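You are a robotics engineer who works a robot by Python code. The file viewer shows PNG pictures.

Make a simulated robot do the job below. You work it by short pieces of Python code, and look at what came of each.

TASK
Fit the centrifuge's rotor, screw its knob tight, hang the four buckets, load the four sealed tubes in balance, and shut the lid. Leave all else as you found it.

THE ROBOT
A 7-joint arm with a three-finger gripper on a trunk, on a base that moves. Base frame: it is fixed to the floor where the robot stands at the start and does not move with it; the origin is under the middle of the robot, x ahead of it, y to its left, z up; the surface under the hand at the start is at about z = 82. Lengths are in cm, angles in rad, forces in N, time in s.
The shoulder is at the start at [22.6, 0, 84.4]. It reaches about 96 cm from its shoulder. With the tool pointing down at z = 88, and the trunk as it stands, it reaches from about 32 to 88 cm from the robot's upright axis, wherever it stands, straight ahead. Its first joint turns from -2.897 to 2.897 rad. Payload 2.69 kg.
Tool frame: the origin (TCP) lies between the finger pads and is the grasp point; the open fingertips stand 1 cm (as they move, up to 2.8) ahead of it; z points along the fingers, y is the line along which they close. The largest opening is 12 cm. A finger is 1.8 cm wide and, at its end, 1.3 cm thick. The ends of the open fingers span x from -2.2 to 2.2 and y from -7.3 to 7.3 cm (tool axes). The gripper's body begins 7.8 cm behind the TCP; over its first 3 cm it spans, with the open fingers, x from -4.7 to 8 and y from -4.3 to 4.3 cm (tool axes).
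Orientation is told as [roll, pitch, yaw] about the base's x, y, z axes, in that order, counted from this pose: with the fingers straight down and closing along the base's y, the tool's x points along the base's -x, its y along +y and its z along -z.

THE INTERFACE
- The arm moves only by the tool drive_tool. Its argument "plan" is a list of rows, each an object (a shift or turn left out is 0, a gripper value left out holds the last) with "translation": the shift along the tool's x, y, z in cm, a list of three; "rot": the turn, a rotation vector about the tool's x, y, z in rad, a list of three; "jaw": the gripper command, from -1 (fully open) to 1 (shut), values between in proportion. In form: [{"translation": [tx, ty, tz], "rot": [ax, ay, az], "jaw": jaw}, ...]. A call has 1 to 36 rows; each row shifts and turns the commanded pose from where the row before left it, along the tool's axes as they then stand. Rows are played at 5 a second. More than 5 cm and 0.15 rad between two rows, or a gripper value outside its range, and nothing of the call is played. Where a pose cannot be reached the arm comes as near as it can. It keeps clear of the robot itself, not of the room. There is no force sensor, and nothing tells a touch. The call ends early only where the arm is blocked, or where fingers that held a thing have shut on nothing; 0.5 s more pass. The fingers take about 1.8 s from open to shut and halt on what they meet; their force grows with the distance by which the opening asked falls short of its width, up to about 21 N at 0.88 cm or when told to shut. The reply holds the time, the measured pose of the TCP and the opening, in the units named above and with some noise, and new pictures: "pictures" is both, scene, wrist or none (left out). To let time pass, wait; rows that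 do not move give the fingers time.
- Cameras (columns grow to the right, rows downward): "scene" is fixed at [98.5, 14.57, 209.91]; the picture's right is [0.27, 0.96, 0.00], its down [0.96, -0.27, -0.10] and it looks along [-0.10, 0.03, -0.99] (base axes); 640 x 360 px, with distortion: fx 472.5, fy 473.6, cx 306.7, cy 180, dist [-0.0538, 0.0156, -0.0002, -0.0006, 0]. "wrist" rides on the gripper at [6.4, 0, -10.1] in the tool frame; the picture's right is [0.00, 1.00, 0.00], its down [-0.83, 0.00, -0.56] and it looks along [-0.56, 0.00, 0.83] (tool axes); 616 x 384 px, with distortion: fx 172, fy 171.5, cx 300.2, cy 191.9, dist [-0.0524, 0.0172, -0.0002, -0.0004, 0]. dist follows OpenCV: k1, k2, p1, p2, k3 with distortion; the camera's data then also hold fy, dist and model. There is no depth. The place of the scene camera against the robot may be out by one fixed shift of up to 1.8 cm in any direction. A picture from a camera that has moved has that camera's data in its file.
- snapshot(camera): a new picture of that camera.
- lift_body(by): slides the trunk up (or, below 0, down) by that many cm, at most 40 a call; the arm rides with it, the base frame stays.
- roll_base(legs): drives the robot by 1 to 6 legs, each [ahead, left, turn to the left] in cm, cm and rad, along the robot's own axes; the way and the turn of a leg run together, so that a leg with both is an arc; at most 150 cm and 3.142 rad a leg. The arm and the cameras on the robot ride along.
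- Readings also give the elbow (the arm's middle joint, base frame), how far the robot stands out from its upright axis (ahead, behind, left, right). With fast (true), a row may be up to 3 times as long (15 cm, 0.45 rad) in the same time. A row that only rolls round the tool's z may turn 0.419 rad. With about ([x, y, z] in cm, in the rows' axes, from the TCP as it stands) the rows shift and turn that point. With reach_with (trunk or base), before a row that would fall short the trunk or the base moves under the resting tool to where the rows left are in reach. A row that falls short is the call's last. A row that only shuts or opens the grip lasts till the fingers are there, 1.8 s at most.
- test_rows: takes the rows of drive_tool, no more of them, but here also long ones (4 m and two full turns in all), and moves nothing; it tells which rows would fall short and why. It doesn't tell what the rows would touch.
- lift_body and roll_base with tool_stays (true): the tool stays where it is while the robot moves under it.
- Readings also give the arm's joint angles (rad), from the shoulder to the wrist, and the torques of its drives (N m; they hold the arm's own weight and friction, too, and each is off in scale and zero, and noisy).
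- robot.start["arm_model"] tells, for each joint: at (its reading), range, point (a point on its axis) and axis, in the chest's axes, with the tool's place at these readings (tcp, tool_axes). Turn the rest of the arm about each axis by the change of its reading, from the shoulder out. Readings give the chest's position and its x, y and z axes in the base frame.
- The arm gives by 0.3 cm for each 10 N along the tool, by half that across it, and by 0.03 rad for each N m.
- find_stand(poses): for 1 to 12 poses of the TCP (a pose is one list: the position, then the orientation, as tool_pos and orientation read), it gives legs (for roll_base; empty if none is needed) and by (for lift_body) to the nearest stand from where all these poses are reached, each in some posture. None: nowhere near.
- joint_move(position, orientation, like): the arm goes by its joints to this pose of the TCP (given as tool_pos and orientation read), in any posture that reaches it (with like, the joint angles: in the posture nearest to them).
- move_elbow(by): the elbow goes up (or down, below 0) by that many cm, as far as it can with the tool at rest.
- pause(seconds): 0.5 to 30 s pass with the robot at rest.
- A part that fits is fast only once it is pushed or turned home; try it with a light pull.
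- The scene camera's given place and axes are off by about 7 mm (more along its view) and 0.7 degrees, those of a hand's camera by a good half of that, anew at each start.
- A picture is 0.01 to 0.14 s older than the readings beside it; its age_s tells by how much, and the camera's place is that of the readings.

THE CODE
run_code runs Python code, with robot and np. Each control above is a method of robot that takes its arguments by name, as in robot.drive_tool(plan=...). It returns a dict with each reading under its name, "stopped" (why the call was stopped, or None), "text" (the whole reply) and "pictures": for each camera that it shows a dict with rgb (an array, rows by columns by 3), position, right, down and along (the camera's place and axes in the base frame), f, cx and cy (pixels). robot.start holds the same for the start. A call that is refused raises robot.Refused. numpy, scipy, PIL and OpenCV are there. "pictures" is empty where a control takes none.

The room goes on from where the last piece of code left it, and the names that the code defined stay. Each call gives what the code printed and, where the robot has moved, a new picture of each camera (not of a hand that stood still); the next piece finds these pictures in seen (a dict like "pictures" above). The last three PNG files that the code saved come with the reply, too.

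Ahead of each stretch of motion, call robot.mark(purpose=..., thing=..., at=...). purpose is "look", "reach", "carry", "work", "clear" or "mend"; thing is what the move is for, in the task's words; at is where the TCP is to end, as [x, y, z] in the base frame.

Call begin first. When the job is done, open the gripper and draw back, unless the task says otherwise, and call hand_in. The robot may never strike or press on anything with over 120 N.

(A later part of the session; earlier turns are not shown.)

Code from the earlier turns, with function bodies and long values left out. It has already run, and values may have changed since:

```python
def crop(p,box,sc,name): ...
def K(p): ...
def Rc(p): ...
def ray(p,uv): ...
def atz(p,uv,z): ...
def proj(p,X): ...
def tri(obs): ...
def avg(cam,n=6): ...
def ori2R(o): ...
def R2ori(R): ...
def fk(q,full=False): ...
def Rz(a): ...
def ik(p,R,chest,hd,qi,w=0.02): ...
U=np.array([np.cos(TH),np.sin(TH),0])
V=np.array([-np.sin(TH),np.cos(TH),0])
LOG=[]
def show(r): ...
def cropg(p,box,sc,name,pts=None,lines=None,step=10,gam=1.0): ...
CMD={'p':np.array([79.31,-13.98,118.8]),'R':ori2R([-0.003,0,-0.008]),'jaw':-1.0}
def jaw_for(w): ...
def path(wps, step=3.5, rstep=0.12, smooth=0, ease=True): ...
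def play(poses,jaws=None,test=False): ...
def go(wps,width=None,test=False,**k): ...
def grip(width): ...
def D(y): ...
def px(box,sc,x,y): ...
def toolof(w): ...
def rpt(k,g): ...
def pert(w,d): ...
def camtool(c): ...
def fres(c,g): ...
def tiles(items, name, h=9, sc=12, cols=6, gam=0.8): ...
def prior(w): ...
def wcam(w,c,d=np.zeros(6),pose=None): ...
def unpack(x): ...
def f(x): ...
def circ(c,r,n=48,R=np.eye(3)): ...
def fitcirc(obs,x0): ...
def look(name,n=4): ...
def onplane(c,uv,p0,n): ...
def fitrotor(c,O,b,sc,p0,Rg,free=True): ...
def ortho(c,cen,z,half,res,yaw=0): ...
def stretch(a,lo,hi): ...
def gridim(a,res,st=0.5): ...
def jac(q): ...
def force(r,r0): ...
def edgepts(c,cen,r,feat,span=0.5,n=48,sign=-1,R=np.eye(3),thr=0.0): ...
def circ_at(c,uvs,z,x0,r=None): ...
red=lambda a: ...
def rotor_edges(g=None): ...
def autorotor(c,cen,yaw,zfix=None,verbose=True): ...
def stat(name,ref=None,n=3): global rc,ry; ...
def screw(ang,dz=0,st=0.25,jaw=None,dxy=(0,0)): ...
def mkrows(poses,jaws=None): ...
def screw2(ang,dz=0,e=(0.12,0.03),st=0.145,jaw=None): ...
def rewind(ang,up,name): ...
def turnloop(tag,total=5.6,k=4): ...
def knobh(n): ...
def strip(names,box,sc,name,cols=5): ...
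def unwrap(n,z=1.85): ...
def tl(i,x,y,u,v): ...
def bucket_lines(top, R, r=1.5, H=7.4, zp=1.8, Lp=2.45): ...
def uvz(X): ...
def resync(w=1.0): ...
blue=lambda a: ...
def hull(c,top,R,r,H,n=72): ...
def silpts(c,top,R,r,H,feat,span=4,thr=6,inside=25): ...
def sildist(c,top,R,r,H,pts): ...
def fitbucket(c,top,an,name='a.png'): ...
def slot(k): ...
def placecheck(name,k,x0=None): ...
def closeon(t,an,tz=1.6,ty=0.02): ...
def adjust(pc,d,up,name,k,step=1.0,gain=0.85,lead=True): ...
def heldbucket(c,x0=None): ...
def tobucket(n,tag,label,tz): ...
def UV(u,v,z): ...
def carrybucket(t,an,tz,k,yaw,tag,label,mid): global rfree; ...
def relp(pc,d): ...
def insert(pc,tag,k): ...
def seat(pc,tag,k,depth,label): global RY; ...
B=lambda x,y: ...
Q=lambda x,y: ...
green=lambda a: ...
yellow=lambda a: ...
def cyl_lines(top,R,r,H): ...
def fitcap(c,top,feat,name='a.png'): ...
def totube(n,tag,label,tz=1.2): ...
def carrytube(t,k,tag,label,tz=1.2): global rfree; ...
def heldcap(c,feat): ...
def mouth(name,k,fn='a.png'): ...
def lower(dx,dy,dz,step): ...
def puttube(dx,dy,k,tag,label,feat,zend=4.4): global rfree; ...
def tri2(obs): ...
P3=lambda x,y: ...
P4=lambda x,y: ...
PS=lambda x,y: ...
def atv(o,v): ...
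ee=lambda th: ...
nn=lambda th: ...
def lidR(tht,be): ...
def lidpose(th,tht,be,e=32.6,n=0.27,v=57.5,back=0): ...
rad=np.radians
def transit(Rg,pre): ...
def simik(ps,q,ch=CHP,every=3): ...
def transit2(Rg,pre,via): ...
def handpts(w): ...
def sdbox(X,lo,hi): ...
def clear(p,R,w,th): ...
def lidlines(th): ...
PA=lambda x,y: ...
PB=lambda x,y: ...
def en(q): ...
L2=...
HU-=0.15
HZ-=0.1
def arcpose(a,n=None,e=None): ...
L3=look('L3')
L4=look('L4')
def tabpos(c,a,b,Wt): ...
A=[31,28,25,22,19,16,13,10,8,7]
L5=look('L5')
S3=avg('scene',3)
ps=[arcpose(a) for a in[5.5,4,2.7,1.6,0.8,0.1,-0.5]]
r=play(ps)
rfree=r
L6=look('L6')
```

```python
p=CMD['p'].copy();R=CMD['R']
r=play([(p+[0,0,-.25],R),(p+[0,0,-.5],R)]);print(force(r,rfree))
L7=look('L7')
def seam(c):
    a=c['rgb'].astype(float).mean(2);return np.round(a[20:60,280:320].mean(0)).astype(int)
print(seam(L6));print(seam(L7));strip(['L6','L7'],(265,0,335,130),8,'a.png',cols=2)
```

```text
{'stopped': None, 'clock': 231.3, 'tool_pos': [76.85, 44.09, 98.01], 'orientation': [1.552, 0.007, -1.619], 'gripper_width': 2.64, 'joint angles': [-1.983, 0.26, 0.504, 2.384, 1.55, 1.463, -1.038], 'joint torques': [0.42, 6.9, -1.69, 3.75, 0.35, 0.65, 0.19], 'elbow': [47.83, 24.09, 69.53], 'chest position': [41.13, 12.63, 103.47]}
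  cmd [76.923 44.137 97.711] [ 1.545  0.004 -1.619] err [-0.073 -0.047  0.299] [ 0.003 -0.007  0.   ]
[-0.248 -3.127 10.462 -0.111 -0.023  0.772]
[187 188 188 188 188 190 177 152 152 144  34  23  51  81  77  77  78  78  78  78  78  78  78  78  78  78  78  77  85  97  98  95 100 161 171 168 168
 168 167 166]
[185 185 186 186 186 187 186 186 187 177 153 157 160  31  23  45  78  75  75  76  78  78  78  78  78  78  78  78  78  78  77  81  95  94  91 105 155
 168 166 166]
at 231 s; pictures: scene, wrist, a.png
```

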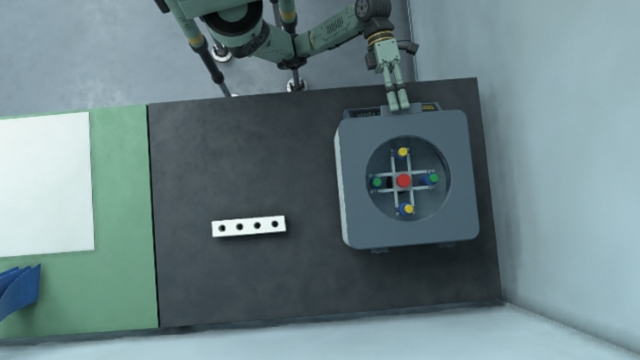

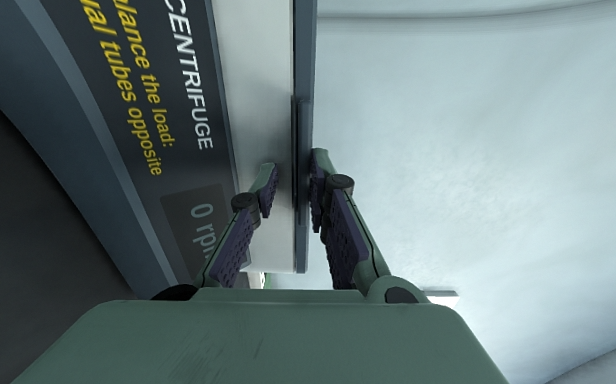

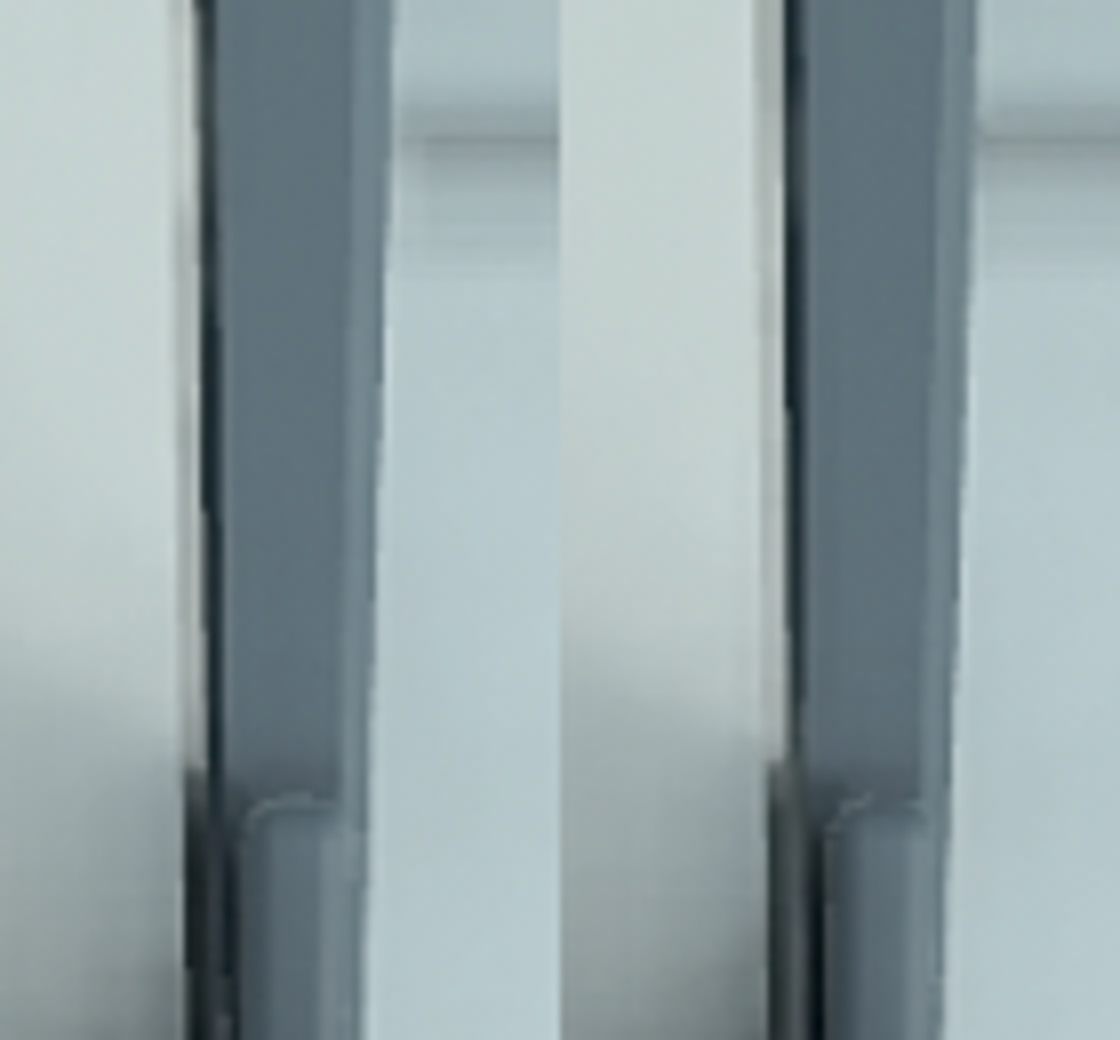

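```python
p=CMD['p']+[0,0,1.0];R=CMD['R'];end=p-6*U+[0,0,13]
ps=[(p,R),(p-1.5*U,R),(p-3.5*U+[0,0,.2],R),(p-5.2*U+[0,0,1.8],R),(p-6*U+[0,0,4.8],R),(p-6*U+[0,0,8.2],R),(p-6*U+[0,0,11.3],R),(end,R)]
tr=robot.test_rows(plan=mkrows(ps))['text'];print(tr)
if tr.startswith('every'):
    robot.mark(purpose='clear',thing='lid',at=[float(v) for v in end])
    r=play(ps,[jaw_for(4.5)]*3+[-1]*5)
    S4=avg('scene',6);cropg(S4,(320,85,500,265),6,'a.png')
```

```text
every row is in reach
{'stopped': None, 'clock': 233.3, 'tool_pos': [70.65, 45.4, 111.86], 'orientation': [1.537, 0.003, -1.621], 'gripper_width': 12.01, 'joint angles': [-1.951, 0.698, 0.272, 2.314, 1.339, 1.466, -1.386], 'joint torques': [0.98, 12.57, -4.1, 2.66, -0.26, -1.83, 0.07], 'elbow': [42.57, 36.9, 78.14], 'chest position': [41.16, 12.66, 103.41]}
  cmd [ 71.029  45.258 111.711] [ 1.545  0.004 -1.619] err [-0.379  0.142  0.149] [-0.     0.008 -0.002]
at 233 s; pictures: scene, wrist, a.png
```

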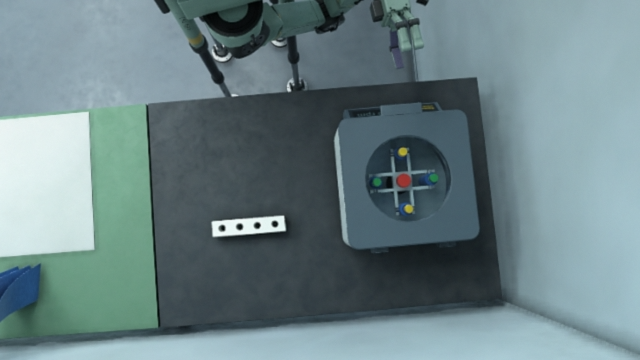

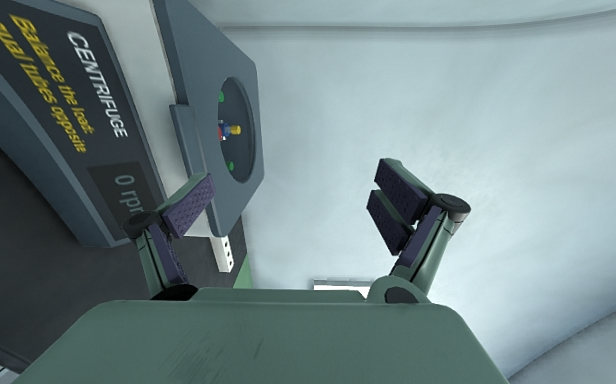

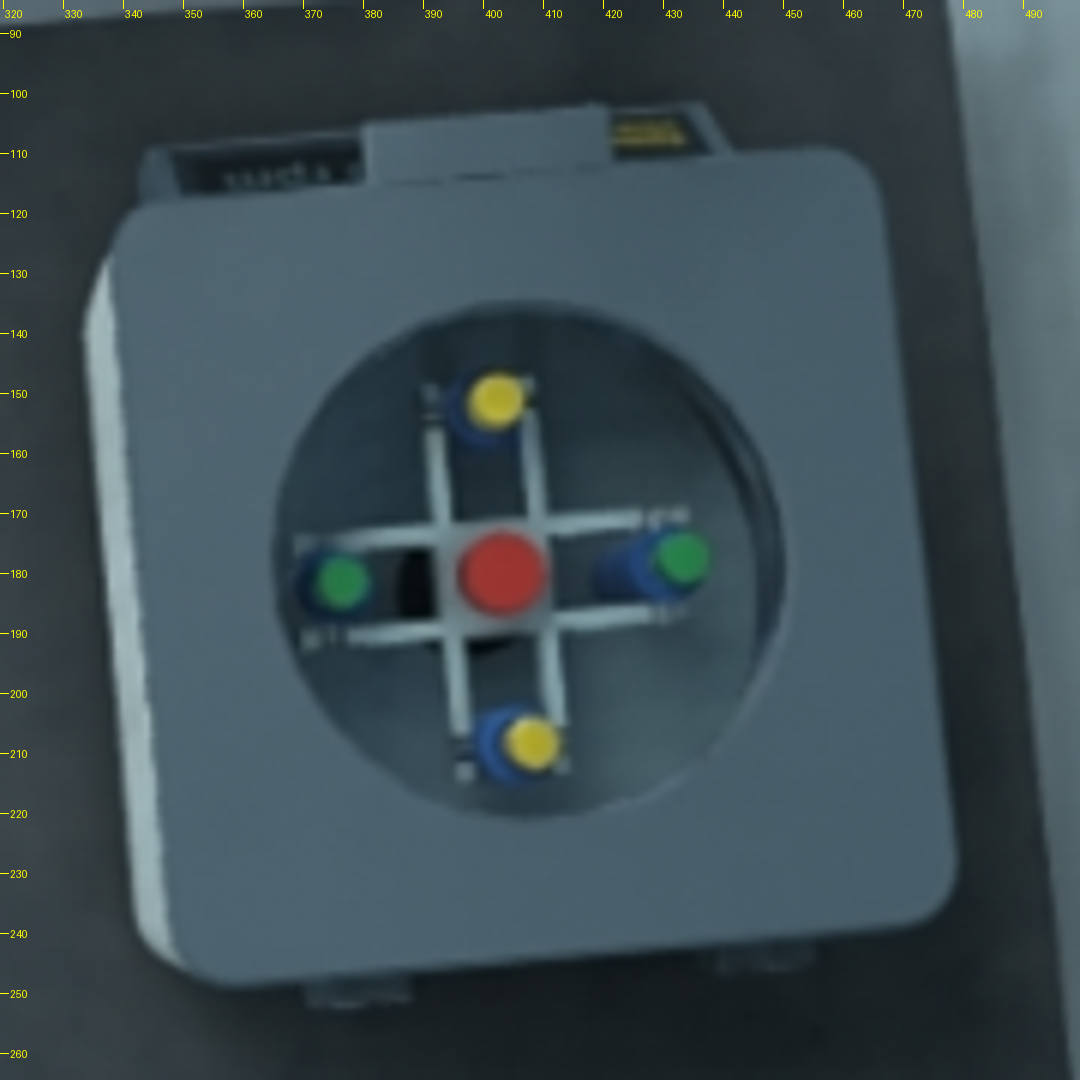

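Request:
hand_in()

```text
Handed in.
```

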